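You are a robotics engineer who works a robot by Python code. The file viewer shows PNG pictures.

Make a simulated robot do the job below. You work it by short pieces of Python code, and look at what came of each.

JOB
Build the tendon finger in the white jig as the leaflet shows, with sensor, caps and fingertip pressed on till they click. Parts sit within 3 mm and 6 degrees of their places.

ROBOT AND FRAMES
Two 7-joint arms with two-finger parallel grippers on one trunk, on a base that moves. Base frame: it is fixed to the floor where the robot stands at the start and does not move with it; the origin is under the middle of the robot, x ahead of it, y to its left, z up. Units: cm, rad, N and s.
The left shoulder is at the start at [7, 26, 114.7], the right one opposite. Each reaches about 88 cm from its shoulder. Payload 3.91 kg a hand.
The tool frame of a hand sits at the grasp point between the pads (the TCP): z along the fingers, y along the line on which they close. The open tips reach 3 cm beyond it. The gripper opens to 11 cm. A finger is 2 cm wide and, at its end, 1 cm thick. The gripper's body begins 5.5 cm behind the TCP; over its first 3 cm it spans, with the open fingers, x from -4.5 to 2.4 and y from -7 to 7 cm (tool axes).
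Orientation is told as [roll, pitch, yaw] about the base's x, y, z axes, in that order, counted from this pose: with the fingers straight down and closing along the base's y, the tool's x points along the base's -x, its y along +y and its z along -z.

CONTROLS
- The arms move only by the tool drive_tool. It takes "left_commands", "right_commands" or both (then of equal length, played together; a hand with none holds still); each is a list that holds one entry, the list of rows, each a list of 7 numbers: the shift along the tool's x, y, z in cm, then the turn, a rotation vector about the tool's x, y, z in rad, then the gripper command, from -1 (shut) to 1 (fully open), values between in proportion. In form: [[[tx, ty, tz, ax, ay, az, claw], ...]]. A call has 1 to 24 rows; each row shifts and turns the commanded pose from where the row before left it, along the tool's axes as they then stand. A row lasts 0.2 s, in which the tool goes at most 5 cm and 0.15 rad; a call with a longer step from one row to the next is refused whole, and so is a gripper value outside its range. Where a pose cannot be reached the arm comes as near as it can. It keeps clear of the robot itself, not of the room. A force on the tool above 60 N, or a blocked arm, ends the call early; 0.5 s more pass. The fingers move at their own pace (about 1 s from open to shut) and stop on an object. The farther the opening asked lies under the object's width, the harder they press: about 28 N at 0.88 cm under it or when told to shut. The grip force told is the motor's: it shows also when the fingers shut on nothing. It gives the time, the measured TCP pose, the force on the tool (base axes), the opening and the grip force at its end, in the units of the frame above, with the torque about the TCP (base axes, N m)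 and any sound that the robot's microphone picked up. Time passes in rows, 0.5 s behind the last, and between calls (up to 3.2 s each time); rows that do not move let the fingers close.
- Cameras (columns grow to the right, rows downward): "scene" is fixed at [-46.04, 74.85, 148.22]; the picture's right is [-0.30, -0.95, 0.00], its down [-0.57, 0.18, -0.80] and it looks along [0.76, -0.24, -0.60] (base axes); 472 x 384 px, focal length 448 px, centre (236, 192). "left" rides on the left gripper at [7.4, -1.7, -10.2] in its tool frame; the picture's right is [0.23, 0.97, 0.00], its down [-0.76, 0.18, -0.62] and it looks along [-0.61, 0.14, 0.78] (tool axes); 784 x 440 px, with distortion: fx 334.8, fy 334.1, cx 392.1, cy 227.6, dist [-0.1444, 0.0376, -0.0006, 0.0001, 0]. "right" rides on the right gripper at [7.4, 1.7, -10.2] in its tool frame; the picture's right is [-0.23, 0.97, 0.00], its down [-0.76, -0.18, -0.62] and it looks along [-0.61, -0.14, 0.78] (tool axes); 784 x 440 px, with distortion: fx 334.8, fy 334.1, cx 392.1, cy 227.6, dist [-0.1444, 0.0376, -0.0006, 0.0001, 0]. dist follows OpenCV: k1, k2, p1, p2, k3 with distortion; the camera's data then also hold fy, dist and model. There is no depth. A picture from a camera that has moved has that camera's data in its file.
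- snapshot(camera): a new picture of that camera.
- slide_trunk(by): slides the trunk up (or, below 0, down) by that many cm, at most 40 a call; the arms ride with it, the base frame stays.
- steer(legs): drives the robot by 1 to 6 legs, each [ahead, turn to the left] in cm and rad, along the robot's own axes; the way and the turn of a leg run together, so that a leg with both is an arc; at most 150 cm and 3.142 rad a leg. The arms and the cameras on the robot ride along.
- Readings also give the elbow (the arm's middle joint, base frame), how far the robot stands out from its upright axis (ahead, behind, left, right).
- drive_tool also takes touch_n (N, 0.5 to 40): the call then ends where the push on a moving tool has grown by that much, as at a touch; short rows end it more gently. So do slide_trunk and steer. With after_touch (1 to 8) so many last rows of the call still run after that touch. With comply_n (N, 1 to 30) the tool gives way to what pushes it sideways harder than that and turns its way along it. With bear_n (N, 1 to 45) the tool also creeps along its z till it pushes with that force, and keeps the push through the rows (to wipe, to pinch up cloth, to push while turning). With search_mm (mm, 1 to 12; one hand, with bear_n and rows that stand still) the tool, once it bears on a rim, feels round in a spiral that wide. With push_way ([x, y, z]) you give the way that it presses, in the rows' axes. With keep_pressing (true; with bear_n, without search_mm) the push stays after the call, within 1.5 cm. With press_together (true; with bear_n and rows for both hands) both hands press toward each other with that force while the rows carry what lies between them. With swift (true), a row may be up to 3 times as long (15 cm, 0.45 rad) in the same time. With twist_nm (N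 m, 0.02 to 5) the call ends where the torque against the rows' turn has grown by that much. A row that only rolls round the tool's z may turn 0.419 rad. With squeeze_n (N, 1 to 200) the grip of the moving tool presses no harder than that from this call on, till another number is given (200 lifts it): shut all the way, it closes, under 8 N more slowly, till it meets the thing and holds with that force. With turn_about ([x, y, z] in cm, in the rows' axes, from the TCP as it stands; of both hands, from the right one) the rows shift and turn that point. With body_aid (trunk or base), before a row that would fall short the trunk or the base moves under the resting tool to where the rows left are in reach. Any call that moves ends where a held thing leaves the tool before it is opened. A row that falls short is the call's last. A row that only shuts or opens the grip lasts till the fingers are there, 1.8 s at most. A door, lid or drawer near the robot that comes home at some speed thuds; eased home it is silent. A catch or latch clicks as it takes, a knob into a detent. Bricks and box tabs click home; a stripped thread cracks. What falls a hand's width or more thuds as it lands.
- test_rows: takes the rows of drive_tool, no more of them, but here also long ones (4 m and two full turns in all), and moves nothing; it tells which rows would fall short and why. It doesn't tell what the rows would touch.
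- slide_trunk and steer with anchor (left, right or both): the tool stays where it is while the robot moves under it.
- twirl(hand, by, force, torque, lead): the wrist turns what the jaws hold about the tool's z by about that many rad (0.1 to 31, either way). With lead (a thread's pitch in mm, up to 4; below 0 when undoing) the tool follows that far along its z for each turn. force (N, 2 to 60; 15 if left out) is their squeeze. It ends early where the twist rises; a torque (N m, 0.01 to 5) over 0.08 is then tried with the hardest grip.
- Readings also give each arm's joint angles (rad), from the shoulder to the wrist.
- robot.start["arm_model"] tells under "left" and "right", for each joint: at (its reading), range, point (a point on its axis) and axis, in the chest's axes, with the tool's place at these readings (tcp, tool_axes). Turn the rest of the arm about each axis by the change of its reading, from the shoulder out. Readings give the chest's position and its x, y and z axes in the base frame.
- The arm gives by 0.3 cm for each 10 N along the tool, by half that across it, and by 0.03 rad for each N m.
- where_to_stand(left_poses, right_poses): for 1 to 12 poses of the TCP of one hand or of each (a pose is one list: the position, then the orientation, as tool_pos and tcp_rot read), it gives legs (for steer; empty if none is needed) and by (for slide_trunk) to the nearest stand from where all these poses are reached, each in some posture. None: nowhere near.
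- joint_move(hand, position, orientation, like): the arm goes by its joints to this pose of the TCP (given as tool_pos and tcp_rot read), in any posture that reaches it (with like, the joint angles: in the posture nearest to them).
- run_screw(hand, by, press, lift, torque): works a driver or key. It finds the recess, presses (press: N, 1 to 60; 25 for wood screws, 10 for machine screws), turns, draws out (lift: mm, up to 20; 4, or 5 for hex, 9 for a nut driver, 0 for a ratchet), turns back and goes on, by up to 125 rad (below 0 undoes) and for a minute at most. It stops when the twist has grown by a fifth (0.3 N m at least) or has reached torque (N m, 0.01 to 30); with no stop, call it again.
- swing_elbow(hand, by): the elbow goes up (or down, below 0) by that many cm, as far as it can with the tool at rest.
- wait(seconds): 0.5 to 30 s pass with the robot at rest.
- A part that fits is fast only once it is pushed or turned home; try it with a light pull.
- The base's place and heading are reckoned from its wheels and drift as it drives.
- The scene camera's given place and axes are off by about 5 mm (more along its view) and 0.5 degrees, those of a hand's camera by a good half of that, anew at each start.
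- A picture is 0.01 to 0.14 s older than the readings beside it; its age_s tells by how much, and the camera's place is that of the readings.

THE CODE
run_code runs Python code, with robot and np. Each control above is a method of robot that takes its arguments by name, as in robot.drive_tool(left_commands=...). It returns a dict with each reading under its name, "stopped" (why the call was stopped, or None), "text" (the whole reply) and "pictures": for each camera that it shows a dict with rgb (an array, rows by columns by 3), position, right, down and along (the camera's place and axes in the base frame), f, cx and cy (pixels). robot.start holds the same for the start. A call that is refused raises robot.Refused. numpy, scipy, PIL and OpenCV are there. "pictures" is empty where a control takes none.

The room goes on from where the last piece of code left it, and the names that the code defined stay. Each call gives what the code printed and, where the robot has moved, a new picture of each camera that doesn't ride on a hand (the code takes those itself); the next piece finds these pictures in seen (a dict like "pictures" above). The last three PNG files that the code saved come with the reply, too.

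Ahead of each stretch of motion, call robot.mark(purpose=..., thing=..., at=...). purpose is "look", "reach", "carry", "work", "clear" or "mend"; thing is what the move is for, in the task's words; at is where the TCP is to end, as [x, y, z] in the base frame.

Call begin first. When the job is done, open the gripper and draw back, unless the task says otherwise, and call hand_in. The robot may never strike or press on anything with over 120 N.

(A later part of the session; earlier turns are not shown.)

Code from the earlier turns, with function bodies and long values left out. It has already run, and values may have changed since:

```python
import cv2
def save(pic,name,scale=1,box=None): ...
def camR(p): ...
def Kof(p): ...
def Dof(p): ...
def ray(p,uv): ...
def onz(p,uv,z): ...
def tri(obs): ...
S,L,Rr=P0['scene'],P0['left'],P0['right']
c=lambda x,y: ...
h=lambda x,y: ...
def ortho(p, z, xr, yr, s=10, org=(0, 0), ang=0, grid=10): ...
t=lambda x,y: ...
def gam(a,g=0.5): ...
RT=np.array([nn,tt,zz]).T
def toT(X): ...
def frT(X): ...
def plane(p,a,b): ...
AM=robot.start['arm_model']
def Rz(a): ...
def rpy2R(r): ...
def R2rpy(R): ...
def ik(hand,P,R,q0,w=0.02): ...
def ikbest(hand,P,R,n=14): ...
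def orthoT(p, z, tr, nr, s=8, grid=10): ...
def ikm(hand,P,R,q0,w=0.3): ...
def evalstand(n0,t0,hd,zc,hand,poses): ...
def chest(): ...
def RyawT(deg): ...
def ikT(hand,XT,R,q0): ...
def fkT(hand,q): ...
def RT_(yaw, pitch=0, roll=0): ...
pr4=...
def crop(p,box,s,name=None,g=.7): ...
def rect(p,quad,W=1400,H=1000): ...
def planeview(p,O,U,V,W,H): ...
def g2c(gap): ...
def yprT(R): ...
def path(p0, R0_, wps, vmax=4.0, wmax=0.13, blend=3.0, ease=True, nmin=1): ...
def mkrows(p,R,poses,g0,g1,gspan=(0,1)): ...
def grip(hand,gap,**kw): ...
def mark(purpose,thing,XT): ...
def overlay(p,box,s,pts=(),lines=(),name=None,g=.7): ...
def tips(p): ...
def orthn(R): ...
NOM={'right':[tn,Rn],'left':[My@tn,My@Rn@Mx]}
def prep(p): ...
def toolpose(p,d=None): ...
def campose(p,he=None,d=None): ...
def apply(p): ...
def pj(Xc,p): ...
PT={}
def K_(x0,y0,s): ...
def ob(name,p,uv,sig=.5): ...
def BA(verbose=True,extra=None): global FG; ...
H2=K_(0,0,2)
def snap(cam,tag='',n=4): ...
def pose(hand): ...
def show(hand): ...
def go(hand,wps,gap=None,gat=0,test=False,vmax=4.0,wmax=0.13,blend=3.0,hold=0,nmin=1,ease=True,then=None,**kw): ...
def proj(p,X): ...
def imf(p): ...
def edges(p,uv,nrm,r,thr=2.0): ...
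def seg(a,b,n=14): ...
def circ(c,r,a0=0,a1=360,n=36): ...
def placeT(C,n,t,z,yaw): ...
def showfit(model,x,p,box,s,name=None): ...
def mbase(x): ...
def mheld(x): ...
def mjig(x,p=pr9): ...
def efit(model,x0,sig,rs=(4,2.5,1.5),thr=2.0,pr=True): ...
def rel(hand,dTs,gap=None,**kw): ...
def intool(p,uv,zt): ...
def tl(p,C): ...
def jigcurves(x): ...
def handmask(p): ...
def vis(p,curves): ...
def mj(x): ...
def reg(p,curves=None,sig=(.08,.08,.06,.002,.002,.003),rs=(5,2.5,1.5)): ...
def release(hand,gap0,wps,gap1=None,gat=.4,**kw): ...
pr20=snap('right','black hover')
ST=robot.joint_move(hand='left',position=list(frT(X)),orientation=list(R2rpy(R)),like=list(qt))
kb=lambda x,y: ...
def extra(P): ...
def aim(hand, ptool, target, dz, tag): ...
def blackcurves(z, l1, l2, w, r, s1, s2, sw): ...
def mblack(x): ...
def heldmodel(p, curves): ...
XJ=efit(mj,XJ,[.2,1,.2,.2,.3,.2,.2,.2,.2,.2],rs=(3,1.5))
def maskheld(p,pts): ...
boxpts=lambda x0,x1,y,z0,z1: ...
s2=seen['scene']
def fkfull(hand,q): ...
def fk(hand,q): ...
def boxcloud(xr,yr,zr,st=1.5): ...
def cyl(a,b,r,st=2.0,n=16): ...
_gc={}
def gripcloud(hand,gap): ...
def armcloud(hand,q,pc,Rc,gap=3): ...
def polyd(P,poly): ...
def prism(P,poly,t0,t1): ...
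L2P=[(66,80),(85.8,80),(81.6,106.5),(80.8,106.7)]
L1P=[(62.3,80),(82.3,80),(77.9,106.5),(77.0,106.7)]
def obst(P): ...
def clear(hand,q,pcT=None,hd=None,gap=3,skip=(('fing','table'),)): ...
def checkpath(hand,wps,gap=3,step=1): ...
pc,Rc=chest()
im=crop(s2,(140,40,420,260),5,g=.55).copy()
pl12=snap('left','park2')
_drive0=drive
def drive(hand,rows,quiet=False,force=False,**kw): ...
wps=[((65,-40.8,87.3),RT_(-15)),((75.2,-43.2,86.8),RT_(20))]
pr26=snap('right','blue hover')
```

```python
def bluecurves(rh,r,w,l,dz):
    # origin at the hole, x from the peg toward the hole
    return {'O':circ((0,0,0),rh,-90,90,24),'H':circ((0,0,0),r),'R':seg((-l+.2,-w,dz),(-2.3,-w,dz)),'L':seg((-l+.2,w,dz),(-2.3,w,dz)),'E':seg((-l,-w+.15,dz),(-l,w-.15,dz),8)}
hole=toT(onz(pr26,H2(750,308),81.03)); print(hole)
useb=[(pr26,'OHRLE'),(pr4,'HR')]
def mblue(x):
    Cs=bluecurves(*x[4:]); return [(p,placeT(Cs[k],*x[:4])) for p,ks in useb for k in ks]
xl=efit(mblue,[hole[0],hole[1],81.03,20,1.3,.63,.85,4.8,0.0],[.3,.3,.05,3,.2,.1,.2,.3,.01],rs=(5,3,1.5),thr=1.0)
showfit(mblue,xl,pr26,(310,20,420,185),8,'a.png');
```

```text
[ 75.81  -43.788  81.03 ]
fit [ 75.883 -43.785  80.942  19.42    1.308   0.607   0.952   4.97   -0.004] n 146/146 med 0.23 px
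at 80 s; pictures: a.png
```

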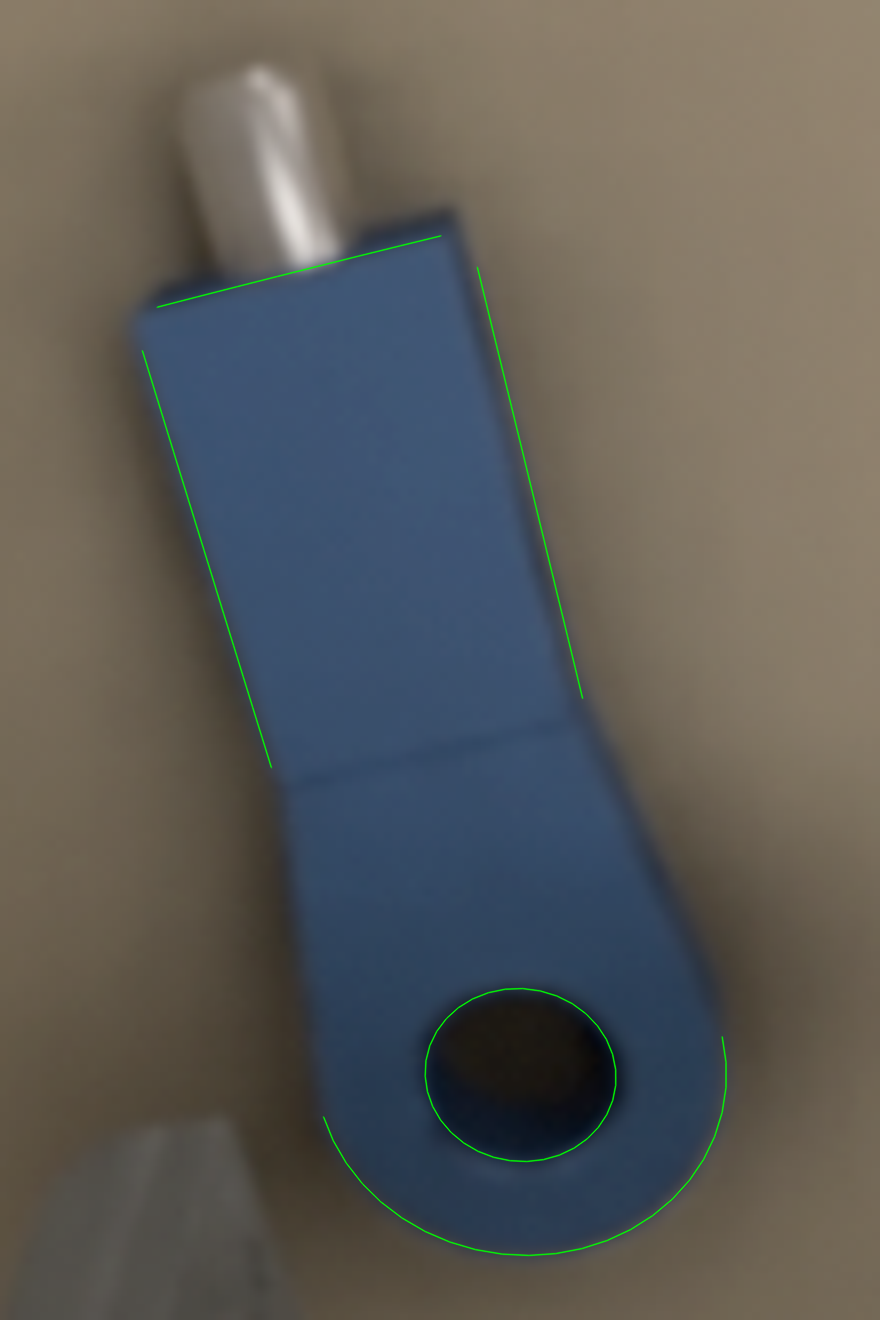

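```python
go('right',[((75.87,-43.75,85),RT_(19.8)),((75.87,-43.75,83.25),None)],vmax=.5,blend=1,touch_n=8)
pr27=snap('right','blue pre')
if not ST['stopped']:
    grip('right',0)
pr28=snap('right','blue held'); save(np.hstack([crop(pr27,(300,0,480,230),4),crop(pr28,(300,0,480,230),4)]),'a.png')
wps=[((75.3,-43.1,86.5),RT_(20)),((63,-40.2,88),RT_(30)),((56,-15,90.3),RT_(85)),((55.6,-5.33,90.2),RT_(89.6))]
checkpath('right',wps,2.6); go('right',wps,test=True,vmax=3.5,blend=3);
```

```text
t=82.1 right T [ 75.98 -43.93  83.34] ypr [19.9  0.2 -0.1] F [ 0.2  0.2 -0.1] M [0.01 0.02 0.02] gap 4.16 gf 0.0 | q [ 0.58  0.26  0.22  0.74 -0.42 -1.34 -0.27] elb [ 48. -37. 112.] zc 140.73 stop: None []
t=82.9 right T [ 75.98 -43.91  83.3 ] ypr [19.9  0.1 -0. ] F [ 0.3  0.1 -0.5] M [-0.03 -0.05 -0.01] gap 2.47 gf 28.1 | q [ 0.58  0.26  0.22  0.74 -0.42 -1.34 -0.27] elb [ 48. -36. 111.] zc 140.73 stop: None []
[ 75.6 -43.5  85.1] [20.  0. -0.] e0.0 [ 0.55  0.24  0.27  0.86 -0.46 -1.43 -0.25] [(1.8, 'body', 'wall'), (2.7, 'j6', 'wall')]
[ 72.9 -42.5  86.8] [22. -0.  0.] e0.0 [ 0.45  0.19  0.37  1.09 -0.54 -1.58 -0.26] [(1.9, 'body', 'leaf2'), (2.7, 'body', 'wall')]
[ 69.  -41.6  87.3] [25. -0.  0.] e0.0 [ 0.35  0.11  0.48  1.3  -0.61 -1.68 -0.32] [(2.5, 'body', 'leaf2'), (3.6, 'body', 'wall')]
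[ 65.3 -40.7  87.7] [28. -0.  0.] e0.0 [ 0.27  0.04  0.56  1.47 -0.66 -1.75 -0.4 ] [(4.6, 'body', 'wall'), (5.5, 'j6', 'wall')]
[ 62.8 -38.7  88.1] [33. -0.  0.] e0.0 [ 0.21 -0.04  0.6   1.59 -0.7  -1.8  -0.47] [(6.5, 'fing', 'leaf2'), (6.7, 'body', 'wall')]
[ 61.7 -35.4  88.4] [40. -0.  0.] e0.0 [ 0.18 -0.1   0.58  1.67 -0.75 -1.84 -0.53] [(5.6, 'fing', 'leaf2'), (5.7, 'body', 'leaf2')]
[ 60.7 -32.   88.7] [48. -0.  0.] e0.0 [ 0.15 -0.15  0.54  1.73 -0.8  -1.86 -0.58] [(4.8, 'body', 'leaf2'), (5.3, 'fing', 'leaf2')]
[ 59.8 -28.7  89.1] [55. -0.  0.] e0.0 [ 0.11 -0.2   0.49  1.77 -0.84 -1.88 -0.63] [(5.7, 'body', 'leaf2'), (6.1, 'fing', 'leaf2')]
[ 58.9 -25.3  89.4] [63. -0.  0.] e0.0 [ 0.08 -0.24  0.43  1.81 -0.89 -1.9  -0.66] [(6.7, 'body', 'leaf2'), (7.1, 'fing', 'leaf2')]
[ 57.9 -21.9  89.7] [70. -0.  0.] e0.0 [ 0.05 -0.28  0.37  1.84 -0.93 -1.92 -0.69] [(7.9, 'body', 'leaf2'), (8.0, 'fing', 'leaf2')]
[ 57.  -18.5  90. ] [77. -0.  0.] e0.0 [ 0.02 -0.31  0.29  1.85 -0.98 -1.94 -0.71] [(9.0, 'fing', 'leaf2'), (9.1, 'body', 'leaf2')]
[ 56.2 -15.   90.2] [85. -0.  0.] e0.0 [-0.   -0.33  0.21  1.85 -1.02 -1.95 -0.71] [(9.9, 'fing', 'leaf2'), (10.4, 'body', 'leaf2')]
[ 55.8 -11.3  90.3] [87. -0.  0.] e0.0 [-0.01 -0.33  0.1   1.81 -1.04 -1.96 -0.61] [(10.3, 'fing', 'leaf2'), (10.8, 'body', 'leaf2')]
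[55.7 -7.3 90.2] [89. -0.  0.] e0.0 [ 0.01 -0.33 -0.03  1.75 -1.05 -1.95 -0.5 ] [(10.4, 'fing', 'leaf2'), (11.0, 'body', 'leaf2')]
[55.6 -5.3 90.2] [90. -0.  0.] e0.0 [ 0.02 -0.33 -0.08  1.71 -1.06 -1.95 -0.44] [(10.5, 'fing', 'leaf2'), (11.2, 'body', 'leaf2')]
16 every row is in reach
at 83 s; pictures: scene, a.png
```

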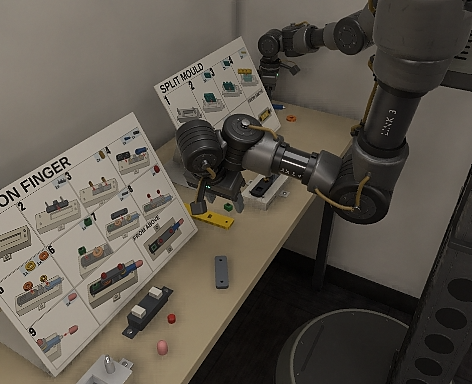

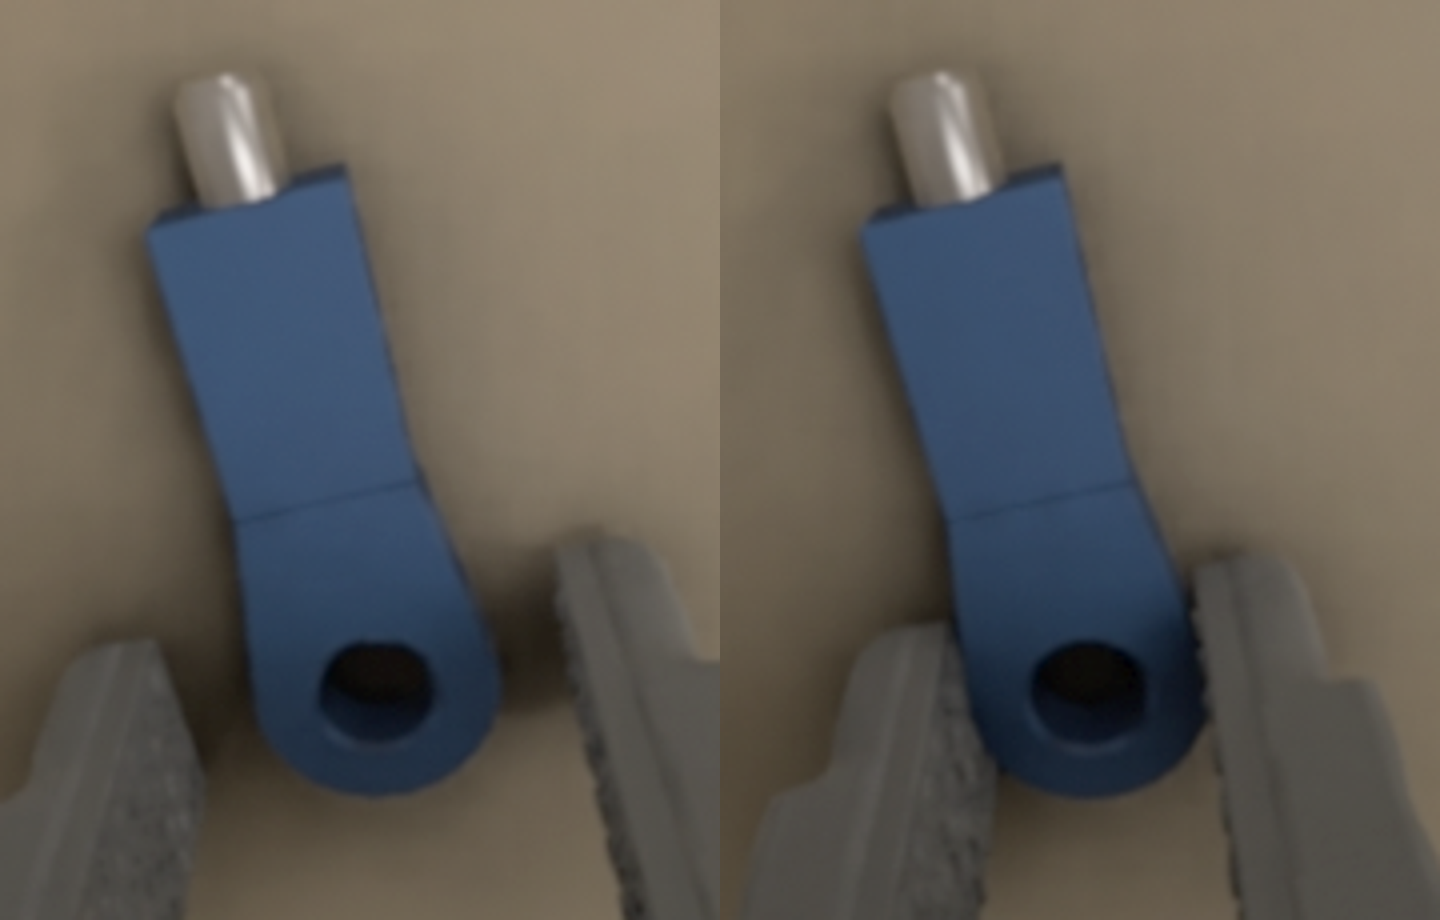

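```python
useb=[(pr26,'OHR'),(pr27,'OHRE'),(pr4,'HR')]
xl=efit(mblue,[75.87,-43.78,81.0,19.8,1.3,.61,.9,4.97,0.0],[.3,.3,.05,3,.2,.1,.03,.3,.01],rs=(4,3,1.5),thr=1.0)
mark('carry','blue link',(55.6,-5.3,85.7))
go('right',wps,vmax=3.2,blend=3)
pr29=snap('right','blue over'); crop(pr29,(260,0,540,280),5,'a.png')
Cb=bluecurves(*xl[4:]); zt=pr28['tp'][2]-xl[2]
m=heldmodel(pr29,[circ((0,0,0),xl[4],-50,50,14),Cb['H'],Cb['R'],Cb['L'],Cb['E']]); xh=efit(m,[0,0,zt,0,0,0],[.3,.3,.05,3,.5,.3],thr=1)
maskheld(pr29,boxpts(-1.4,6.4,1.4,2.2,3.3)); reg(pr29,sig=(.15,.15,.08,.002,.002,.003))
hb=[xh[0],xh[1],xh[2]+1.0]; print(toT(PT['P2'])-toT(tl(pr29,hb)))
```

```text
fit [ 75.935 -43.847  80.862  20.362   1.313   0.603   0.901   4.976  -0.003] n 198/206 med 0.33 px
t=87.7 right T [55.57 -5.08 90.34] ypr [89.3  0.2  0.3] F [-0.1 -0.  -0.6] M [-0.01  0.01  0.03] gap 2.47 gf 28.1 | q [ 0.05 -0.08 -0.54  1.78 -0.12 -1.87 -0.9 ] elb [ 30. -22. 103.] zc 140.75 stop: None []
fit [ 0.06   0.028  2.4    0.144 -0.354  0.006] n 73/86 med 0.32 px
fit [-0.01  -0.054  0.091  0.     0.001 -0.001] n 67/68 med 0.13 px
reg blue over [55.522 -5.114 90.429] [89.281  0.239  0.328]
[ 0.123 -0.171 -1.318]
at 88 s; pictures: scene, a.png
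```

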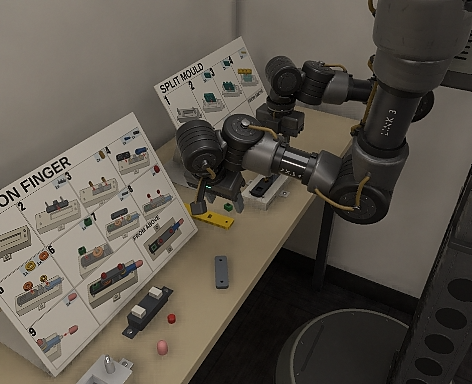

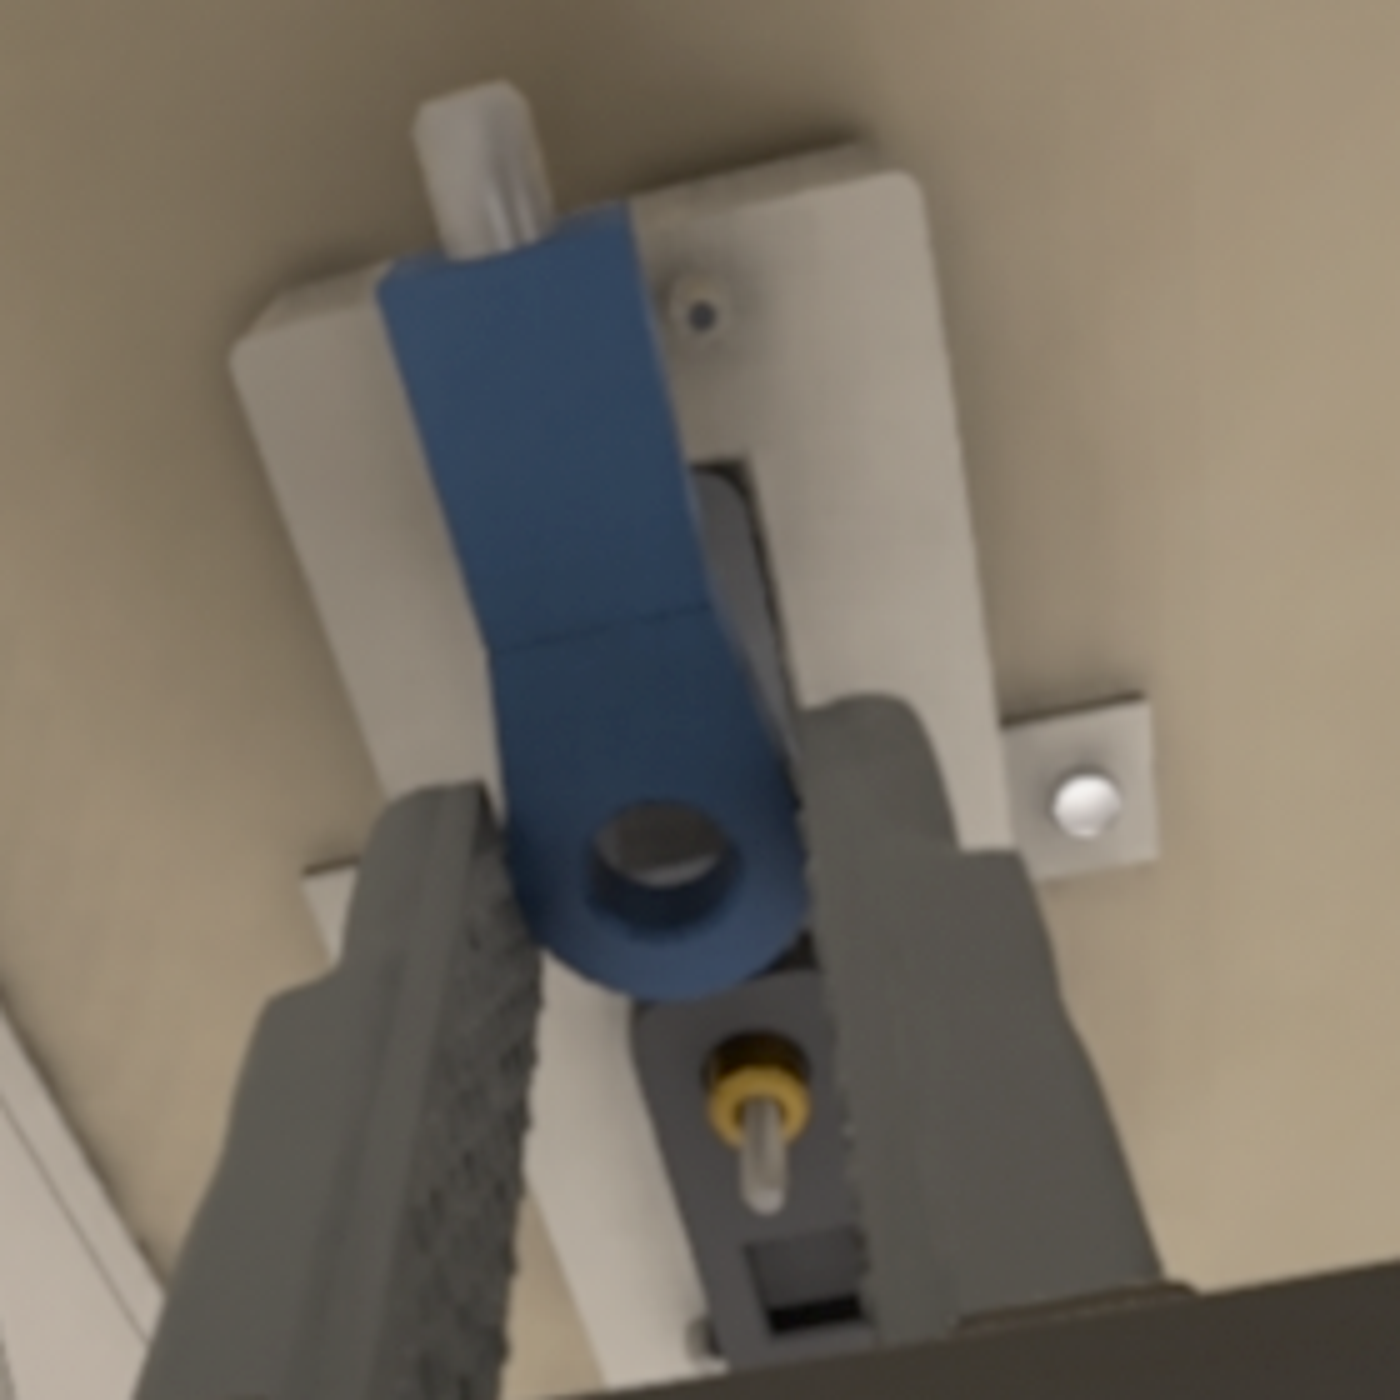

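```python
hb=[.11,.03,3.3]
go('right',[((55.63,-5.22,87.75),RT_(89.5))],vmax=.6,touch_n=6)
pr30=snap('right','blue low'); maskheld(pr30,boxpts(-1.4,6.4,1.4,2.2,3.3)); reg(pr30); print(toT(PT['P2'])-toT(tl(pr30,hb)))
overlay(pr30,(320,35,450,265),6,lines=[circ(PT['P1'],.2),circ(PT['P2'],.2),tl(pr30,circ((hb[0],hb[1],2.3),.7)),tl(pr30,circ((hb[0],hb[1],2.3),1.3))],name='a.png');
```

```text
t=89.7 right T [55.86 -5.25 87.6 ] ypr [89.6 -0.3 -0.1] F [ 0.8 -0.3  0.6] M [ 0.03 -0.01 -0.01] gap 2.47 gf 28.3 | q [ 0.05 -0.06 -0.56  1.7  -0.13 -1.78 -0.88] elb [ 30. -22. 103.] zc 140.75 stop: None []
fit [-0.089 -0.053 -0.017 -0.     0.    -0.   ] n 52/63 med 0.09 px
reg blue low [55.762 -5.225 87.586] [89.557 -0.301 -0.096]
[-0.14   0.022  1.424]
at 90 s; pictures: scene, a.png
```

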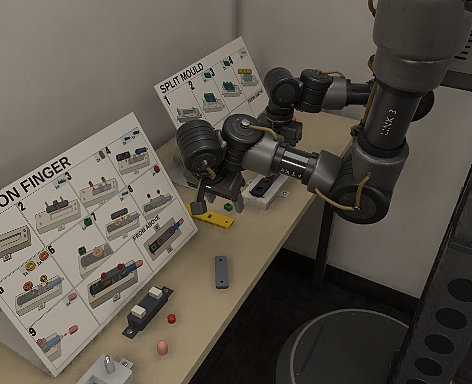

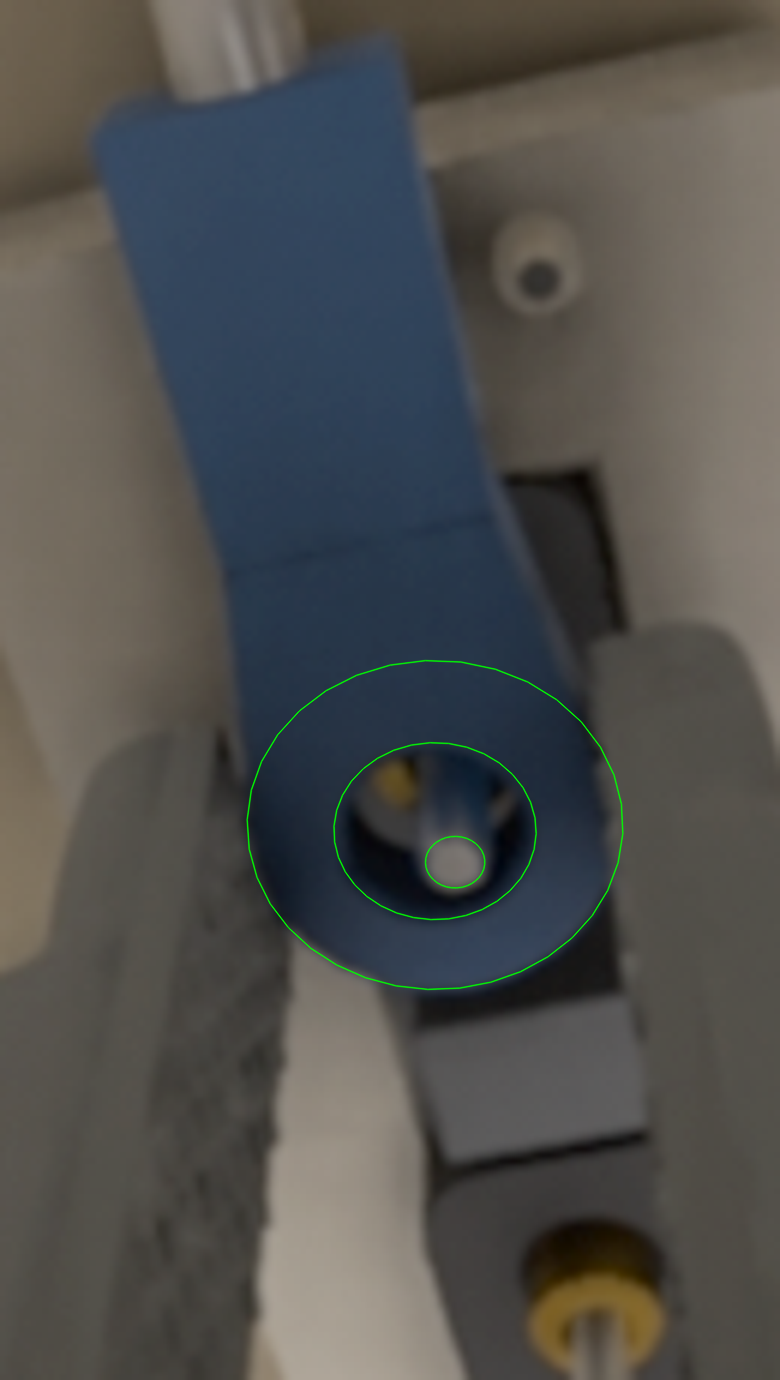

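```python
rel('right',[(-.13,0,0),(0,0,-.12),(0,0,-.18),(0,0,-.2),(0,0,-.3),(0,0,-.3),(0,0,-.3)]+[(0,0,-.2)]*5,touch_n=6)
pr31=snap('right','blue in'); maskheld(pr31,boxpts(-1.4,6.4,1.4,2.2,3.3)); reg(pr31); print(toT(tl(pr31,hb)))
crop(pr31,(260,0,540,280),5,'a.png');
```

```text
t=92.7 right T [55.67 -5.19 85.75] ypr [89.6 -0.2 -0.2] F [0.5 0.6 0.6] M [0.01 0.02 0.05] gap 2.47 gf 27.7 | q [ 0.05 -0.05 -0.56  1.65 -0.13 -1.72 -0.87] elb [ 30. -23. 103.] zc 140.74 stop: stopped in row 12 (right hand): the force on the tool changed by as much as was asked; the commanded pose now lies on the row's line, as far along as the tool got ["stopped in row 12 (right hand): the force on the tool changed by as much as was asked; the commanded pose now lies on the row's line, as far along as the tool got"]
fit [ 0.084 -0.145  0.034  0.     0.003 -0.002] n 63/65 med 0.23 px
reg blue in [55.627 -5.352 85.783] [89.459 -0.08  -0.06 ]
[55.599 -5.466 82.483]
at 93 s; pictures: scene, a.png
```

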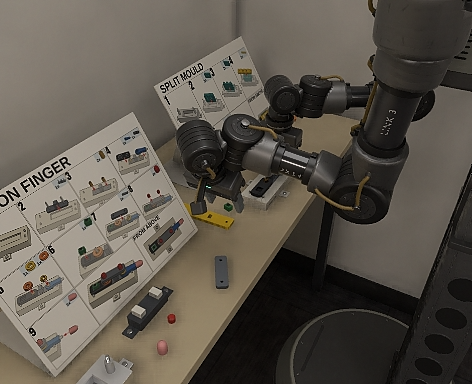

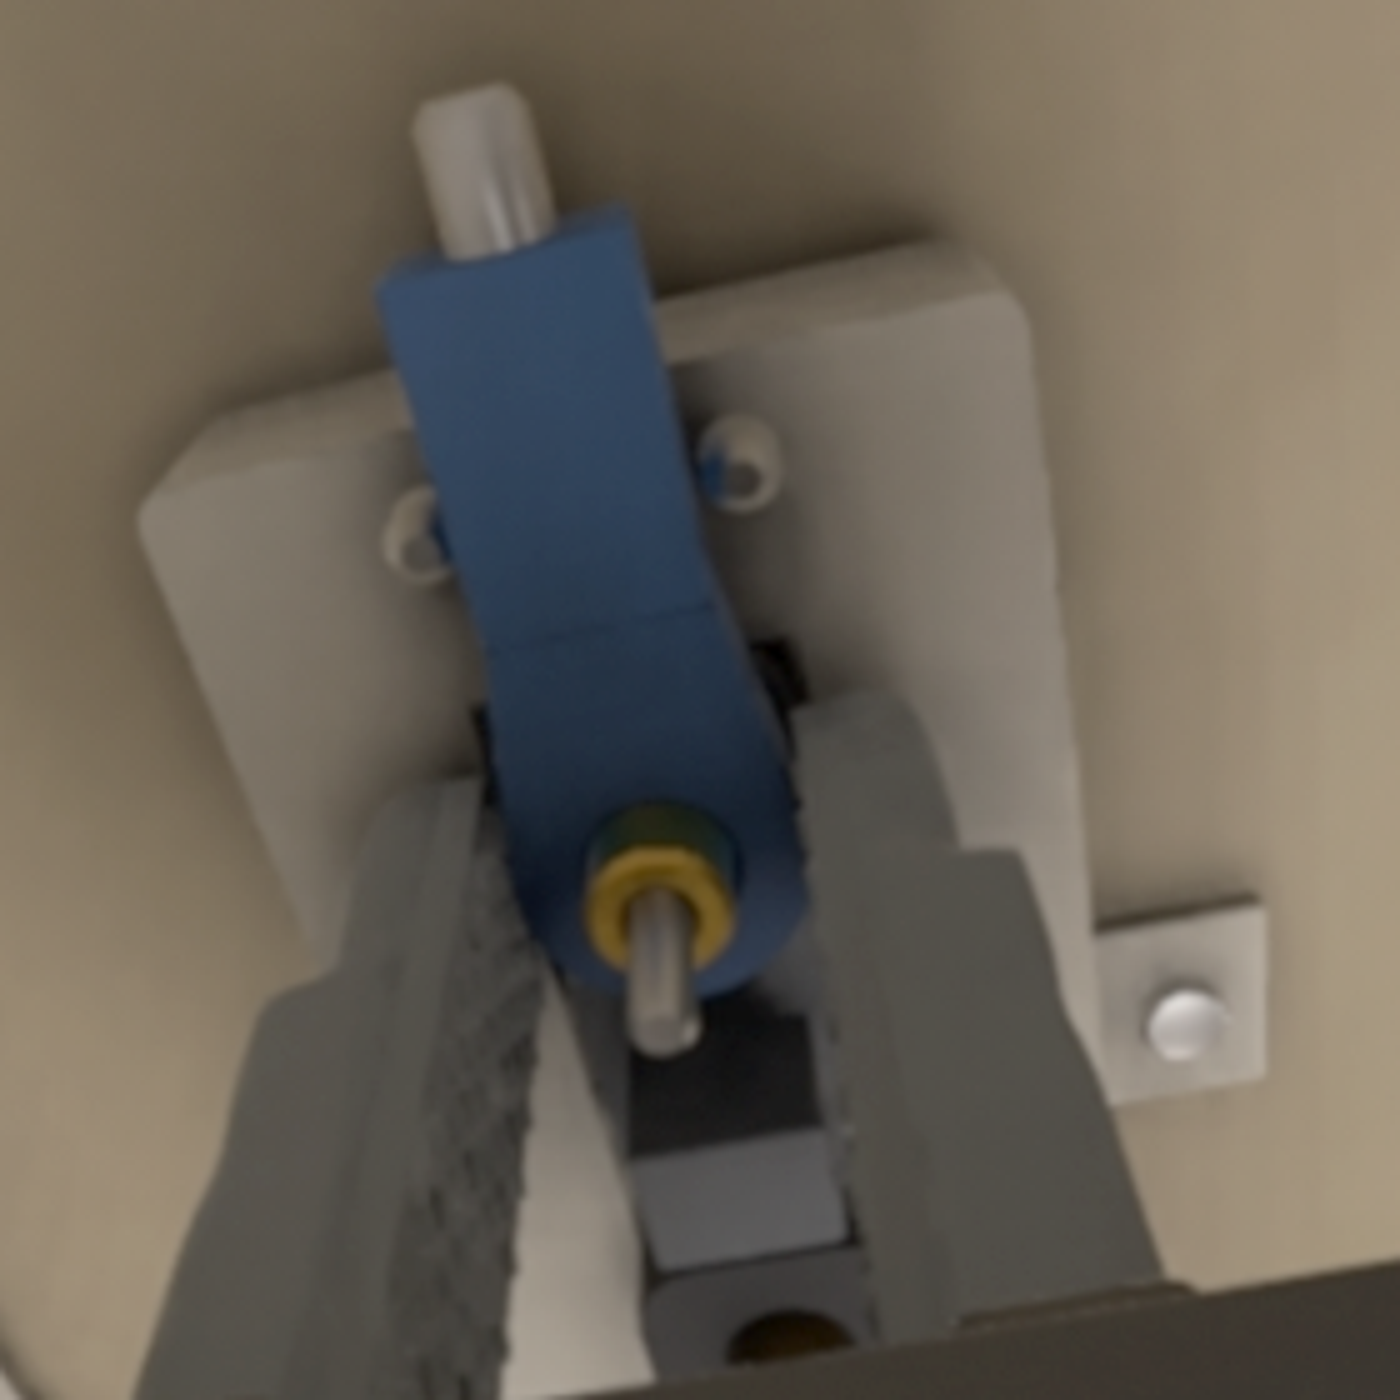

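```python
wps=[((55.66,-5.2,90.6),None),((58,-20,89.5),RT_(80)),((65.3,-39.36,86.3),RT_(48))]
checkpath('right',wps,4.4,2)
mark('reach','orange pulley',(65.3,-39.36,83.2))
release('right',4.4,wps,vmax=3.5,blend=1.5)
pr32=snap('right','orange hover'); save(gam(pr32['rgb'],.7),'a.png',2)
```

```text
[55.6 -5.3 87.6] [89. -0. -0.] e0.0 [ 0.05 -0.06 -0.55  1.71 -0.13 -1.78 -0.89] [(8.4, 'fing', 'leaf2'), (9.9, 'body', 'leaf2')]
[56.4 -9.6 90.3] [87. -0. -0.] e0.0 [ 0.02 -0.05 -0.43  1.83 -0.11 -1.87 -0.97] [(9.0, 'fing', 'leaf2'), (10.4, 'body', 'leaf2')]
[ 57.5 -16.9  89.7] [82. -0. -0.] e0.0 [-0.01 -0.02 -0.24  1.86 -0.08 -1.86 -1.12] [(7.7, 'fing', 'leaf2'), (8.8, 'body', 'leaf2')]
[ 59.5 -23.9  88.8] [73. -0.  0.] e0.0 [ 0.01 -0.01 -0.04  1.82 -0.04 -1.83 -1.2 ] [(5.5, 'fing', 'leaf2'), (6.3, 'body', 'leaf2')]
[ 62.1 -30.8  87.7] [62. -0.  0.] e0.0 [ 0.08  0.01  0.12  1.7   0.02 -1.78 -1.22] [(2.8, 'fing', 'leaf2'), (3.1, 'body', 'leaf2')]
[ 64.7 -37.6  86.6] [51. -0.  0.] e0.0 [ 0.17  0.06  0.26  1.54  0.06 -1.72 -1.22] [(3.9, 'body', 'leaf2'), (4.5, 'fing', 'leaf2')]
t=96.4 right T [ 65.4  -39.41  86.24] ypr [48.2 -0.  -0.2] F [ 0.6 -0.5  0. ] M [-0.02 -0.04 -0.04] gap 4.4 gf 0.0 | q [ 0.2   0.07  0.3   1.48  0.04 -1.69 -1.19] elb [ 36. -29. 104.] zc 140.75 stop: None []
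at 96 s; pictures: scene, a.png
```

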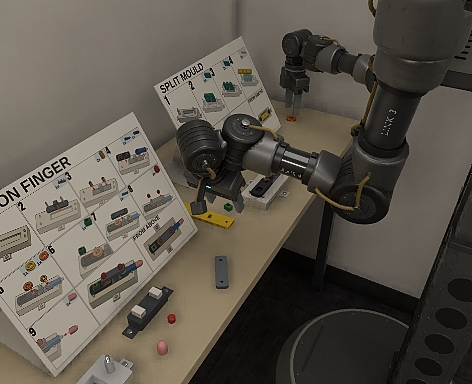

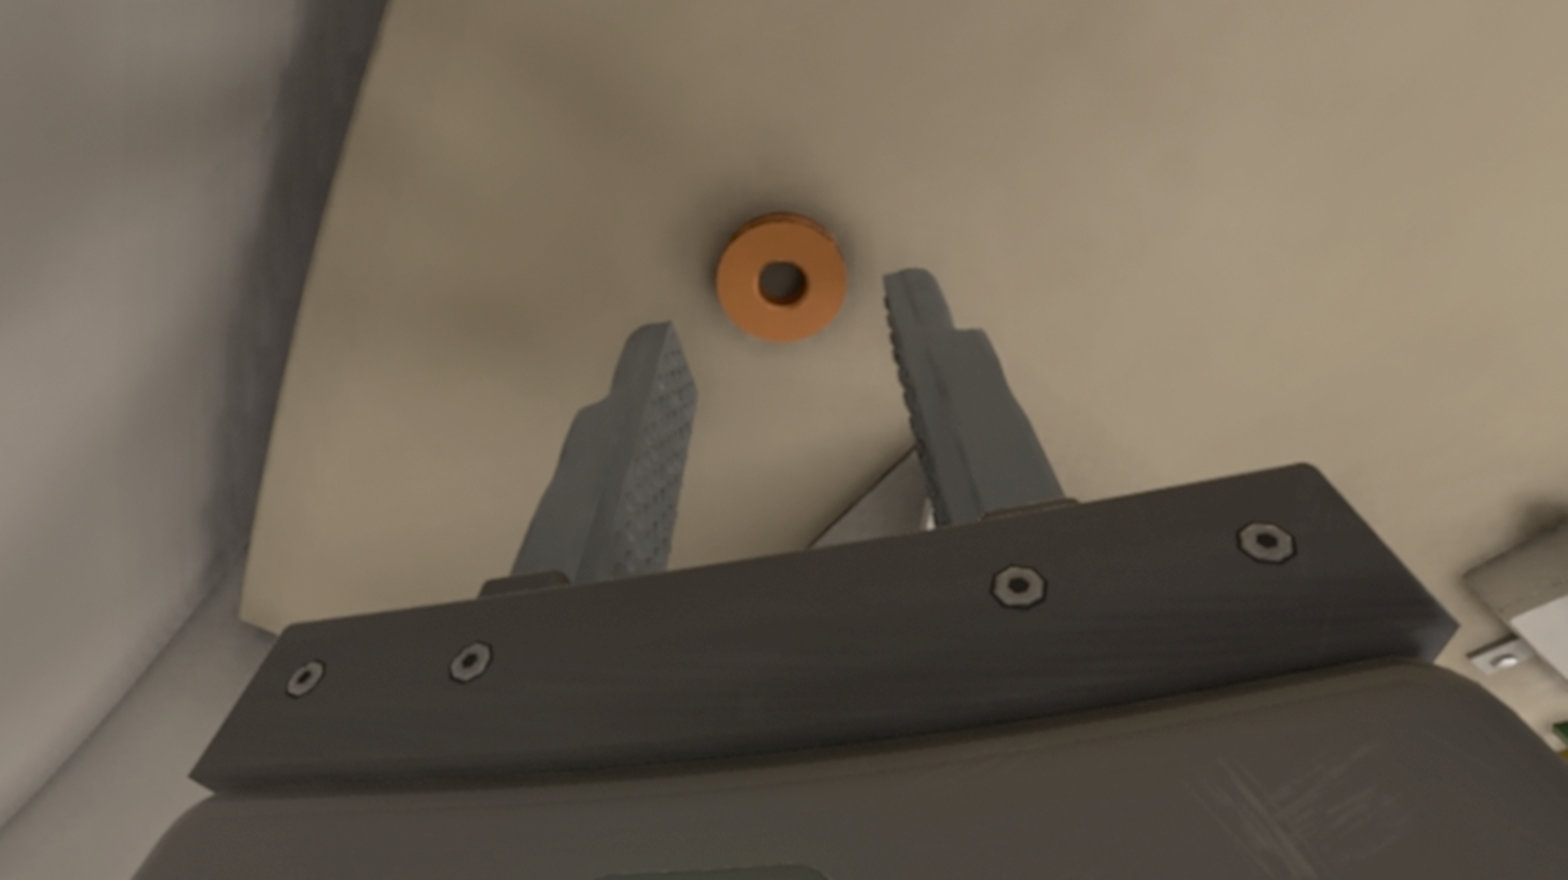

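```python
def az(p,X): d=toT(X)-toT(p['position']); return np.degrees(np.arctan2(d[1],d[0]))
def mor(x):
    out=[]
    for p in [pr32,pr4]:
        a=az(p,frT([65.3,-39.36,81])); out+=[(p,placeT(circ((0,0,0),x[3],a-85,a+85,24),*x[:3],0)),(p,placeT(circ((0,0,0),x[4]),*x[:3],0))]
    return out
xo=efit(mor,[65.3,-39.36,80.8,1.6,.62],[.3,.3,.2,.2,.1],rs=(5,3,1.5))
go('right',[((xo[0],xo[1],84.8),RT_(48)),((xo[0],xo[1],83.1),None)],vmax=.5,blend=1,touch_n=4)
pr33=snap('right','orange pre')
grip('right',0)
pr34=snap('right','orange held'); save(np.hstack([crop(pr33,(300,90,480,230),4),crop(pr34,(300,90,480,230),4)]),'a.png')
```

```text
fit [ 65.393 -39.521  80.694   1.612   0.606] n 120/120 med 0.31 px
t=98.3 right T [ 65.45 -39.39  83.09] ypr [48.1 -0.  -0. ] F [ 0.4 -0.6  0.7] M [-0.02 -0.01 -0.01] gap 4.4 gf 0.0 | q [ 0.21  0.07  0.31  1.38  0.04 -1.59 -1.19] elb [ 36. -29. 104.] zc 140.75 stop: None []
t=99.0 right T [ 65.38 -39.44  83.1 ] ypr [48.1 -0.   0. ] F [-0.1 -0.1  0.6] M [-0.02 -0.01 -0.01] gap 3.07 gf 27.7 | q [ 0.2   0.07  0.31  1.38  0.04 -1.59 -1.19] elb [ 36. -30. 104.] zc 140.75 stop: None []
at 99 s; pictures: scene, a.png
```

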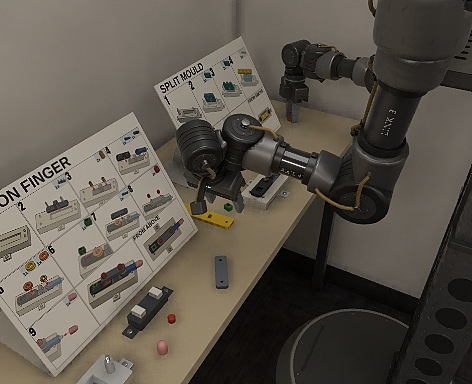

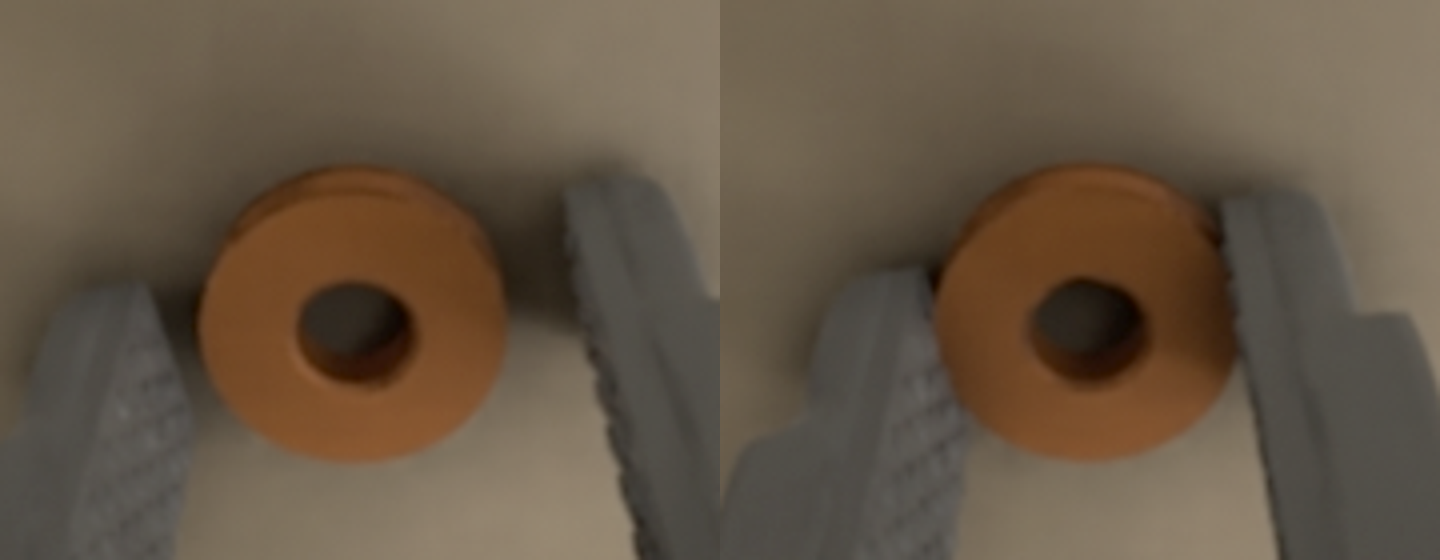

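```python
wps=[((64.5,-39,87),RT_(50)),((57,-18,90),RT_(82)),((55.63,.7,90),RT_(89.5))]
mark('carry','orange pulley',(55.63,.7,86.5))
go('right',wps,vmax=3.2,blend=3)
pr35=snap('right','orange over')
def jig2():
    n,yaw,z,W,te,zt,Wt,t1,t2,tl_=XJ; P_=lambda C:placeT(C,n,0,0,yaw); C=[]
    for s in (1,-1):
        C+=[seg((s*W,tl_-.5,z),(s*W,te+.5,z),50),seg((s*Wt,t1-.2,zt),(s*Wt,t2+.2,zt),8),seg((s*(Wt-.2),t1,zt),(s*(Wt-1.3),t1,zt),8),seg((s*(W-.4),tl_,z),(s*2.3,tl_,z),8),seg((s*(W-.4),te,z),(s*2.0,te,z),8)]
    return [P_(c_) for c_ in C]
maskheld(pr35,boxpts(-1.7,1.9,1.7,2.3,3.1)); reg(pr35,jig2())
m=heldmodel(pr35,[circ((0,0,0),xo[3],-55,55,20),circ((0,0,0),xo[4],110,250,16)]); xh=efit(m,[.1,0,2.38,0,0,0],[.3,.3,.04,.01,.5,.3],thr=1)
hb=[xh[0],xh[1],3.1]; print(toT(PT['P1'])-toT(tl(pr35,hb)))
overlay(pr35,(260,0,540,280),5,lines=[circ(PT['P1'],.2),circ(PT['P2'],.2)]+[C for p,C in m(xh)]+jig2(),name='a.png');
```

```text
t=102.7 right T [55.9   0.79 90.07] ypr [89.3  0.   0.1] F [-0.1 -0.1 -0.7] M [ 0.01 -0.02 -0.02] gap 3.09 gf 28.3 | q [ 0.12 -0.14 -0.65  1.65 -0.14 -1.83 -0.76] elb [ 33. -19. 104.] zc 140.71 stop: None []
fit [-0.066 -0.118  0.012 -0.002  0.    -0.001] n 88/88 med 0.14 px
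reg orange over [55.767  0.747 90.082] [89.26  -0.028  0.146]
fit [ 0.122  0.028  2.34   0.    -0.69  -0.023] n 36/36 med 0.36 px
[-0.102  0.006 -1.249]
at 103 s; pictures: scene, a.png
```

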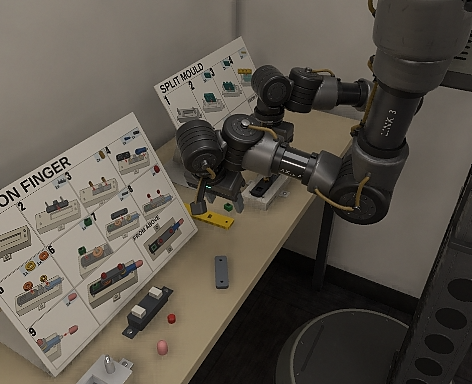

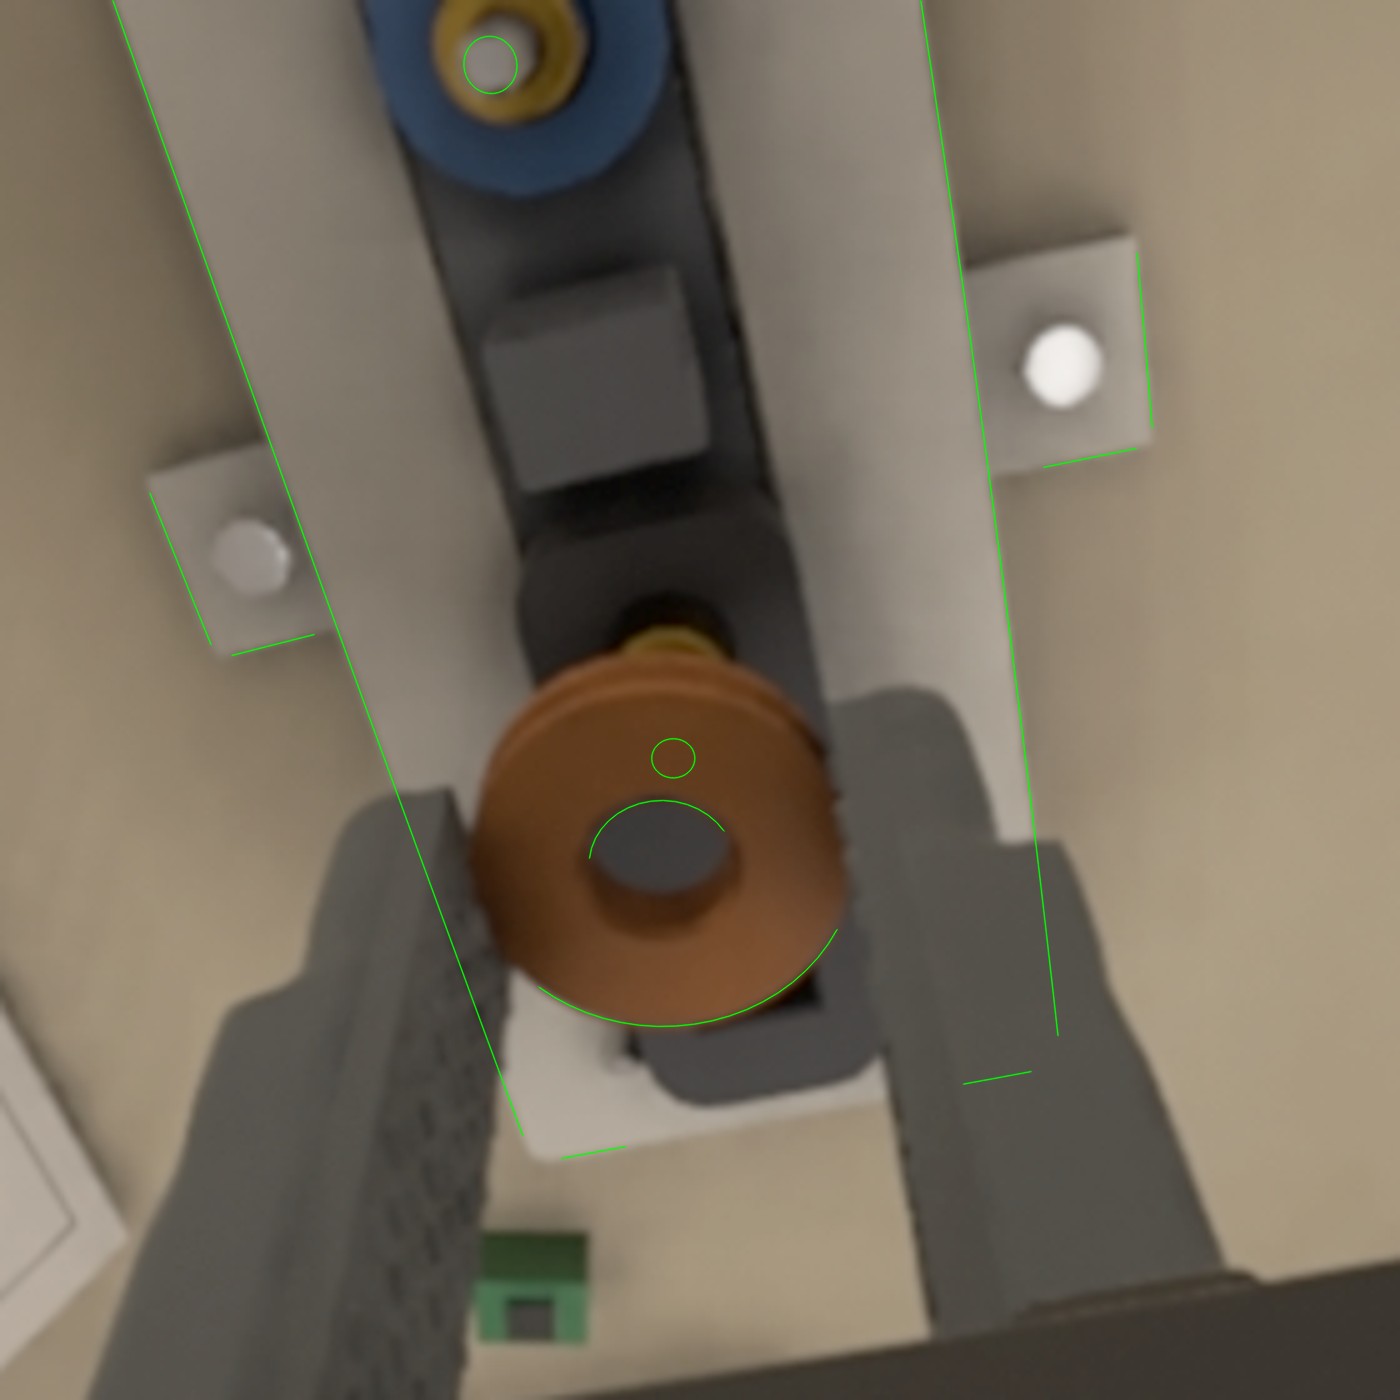

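```python
rel('right',[(-.1,0,-.4),(0,0,-.55),(0,0,-.55),(0,0,-.55),(0,0,-.4)],touch_n=5)
pr36=snap('right','orange low'); maskheld(pr36,boxpts(-1.7,1.9,1.7,2.3,3.1)); reg(pr36,jig2()); e=toT(PT['P1'])-toT(tl(pr36,hb)); print(e)
overlay(pr36,(340,110,450,220),8,lines=[circ(PT['P1'],.2)],name='a.png')
if not ST['stopped'] and np.hypot(e[0],e[1])<.25:
    rel('right',[(e[0]*.9,e[1]*.9,-.05),(0,0,-.15),(0,0,-.15)]+[(0,0,-.2)]*6,touch_n=5)
    pr37=snap('right','orange in'); maskheld(pr37,boxpts(-1.7,1.9,1.7,2.3,3.1)); reg(pr37,jig2()); print(toT(tl(pr37,hb)))
    crop(pr37,(260,0,540,280),5,'b.png')
```

```text
t=104.1 right T [55.64  0.77 87.74] ypr [89.3  0.   0.1] F [ 0.2 -0.2  0.2] M [ 0.01  0.01 -0.03] gap 3.09 gf 28.3 | q [ 0.12 -0.13 -0.66  1.59 -0.14 -1.76 -0.75] elb [ 32. -19. 104.] zc 140.71 stop: None []
fit [ 0.036 -0.105 -0.052 -0.001 -0.001 -0.001] n 82/82 med 0.13 px
reg orange low [55.59   0.669 87.688] [89.204 -0.076  0.122]
[0.074 0.086 1.145]
t=105.8 right T [55.84  0.86 87.33] ypr [89.2  0.   0.1] F [-0.2  1.  -0.6] M [-0.01 -0.01  0.  ] gap 3.09 gf 28.3 | q [ 0.12 -0.13 -0.67  1.57 -0.14 -1.75 -0.74] elb [ 32. -19. 104.] zc 140.71 stop: stopped in row 6 (right hand): the force on the tool changed by as much as was asked; the commanded pose now lies on the row's line, as far along as the tool got ["stopped in row 6 (right hand): the force on the tool changed by as much as was asked; the commanded pose now lies on the row's line, as far along as the tool got"]
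fit [-0.086 -0.12  -0.019 -0.002 -0.    -0.   ] n 81/82 med 0.12 px
reg orange in [55.691  0.828 87.309] [89.22  -0.049  0.159]
[55.653  0.704 84.209]
at 106 s; pictures: scene, a.png, b.png
```

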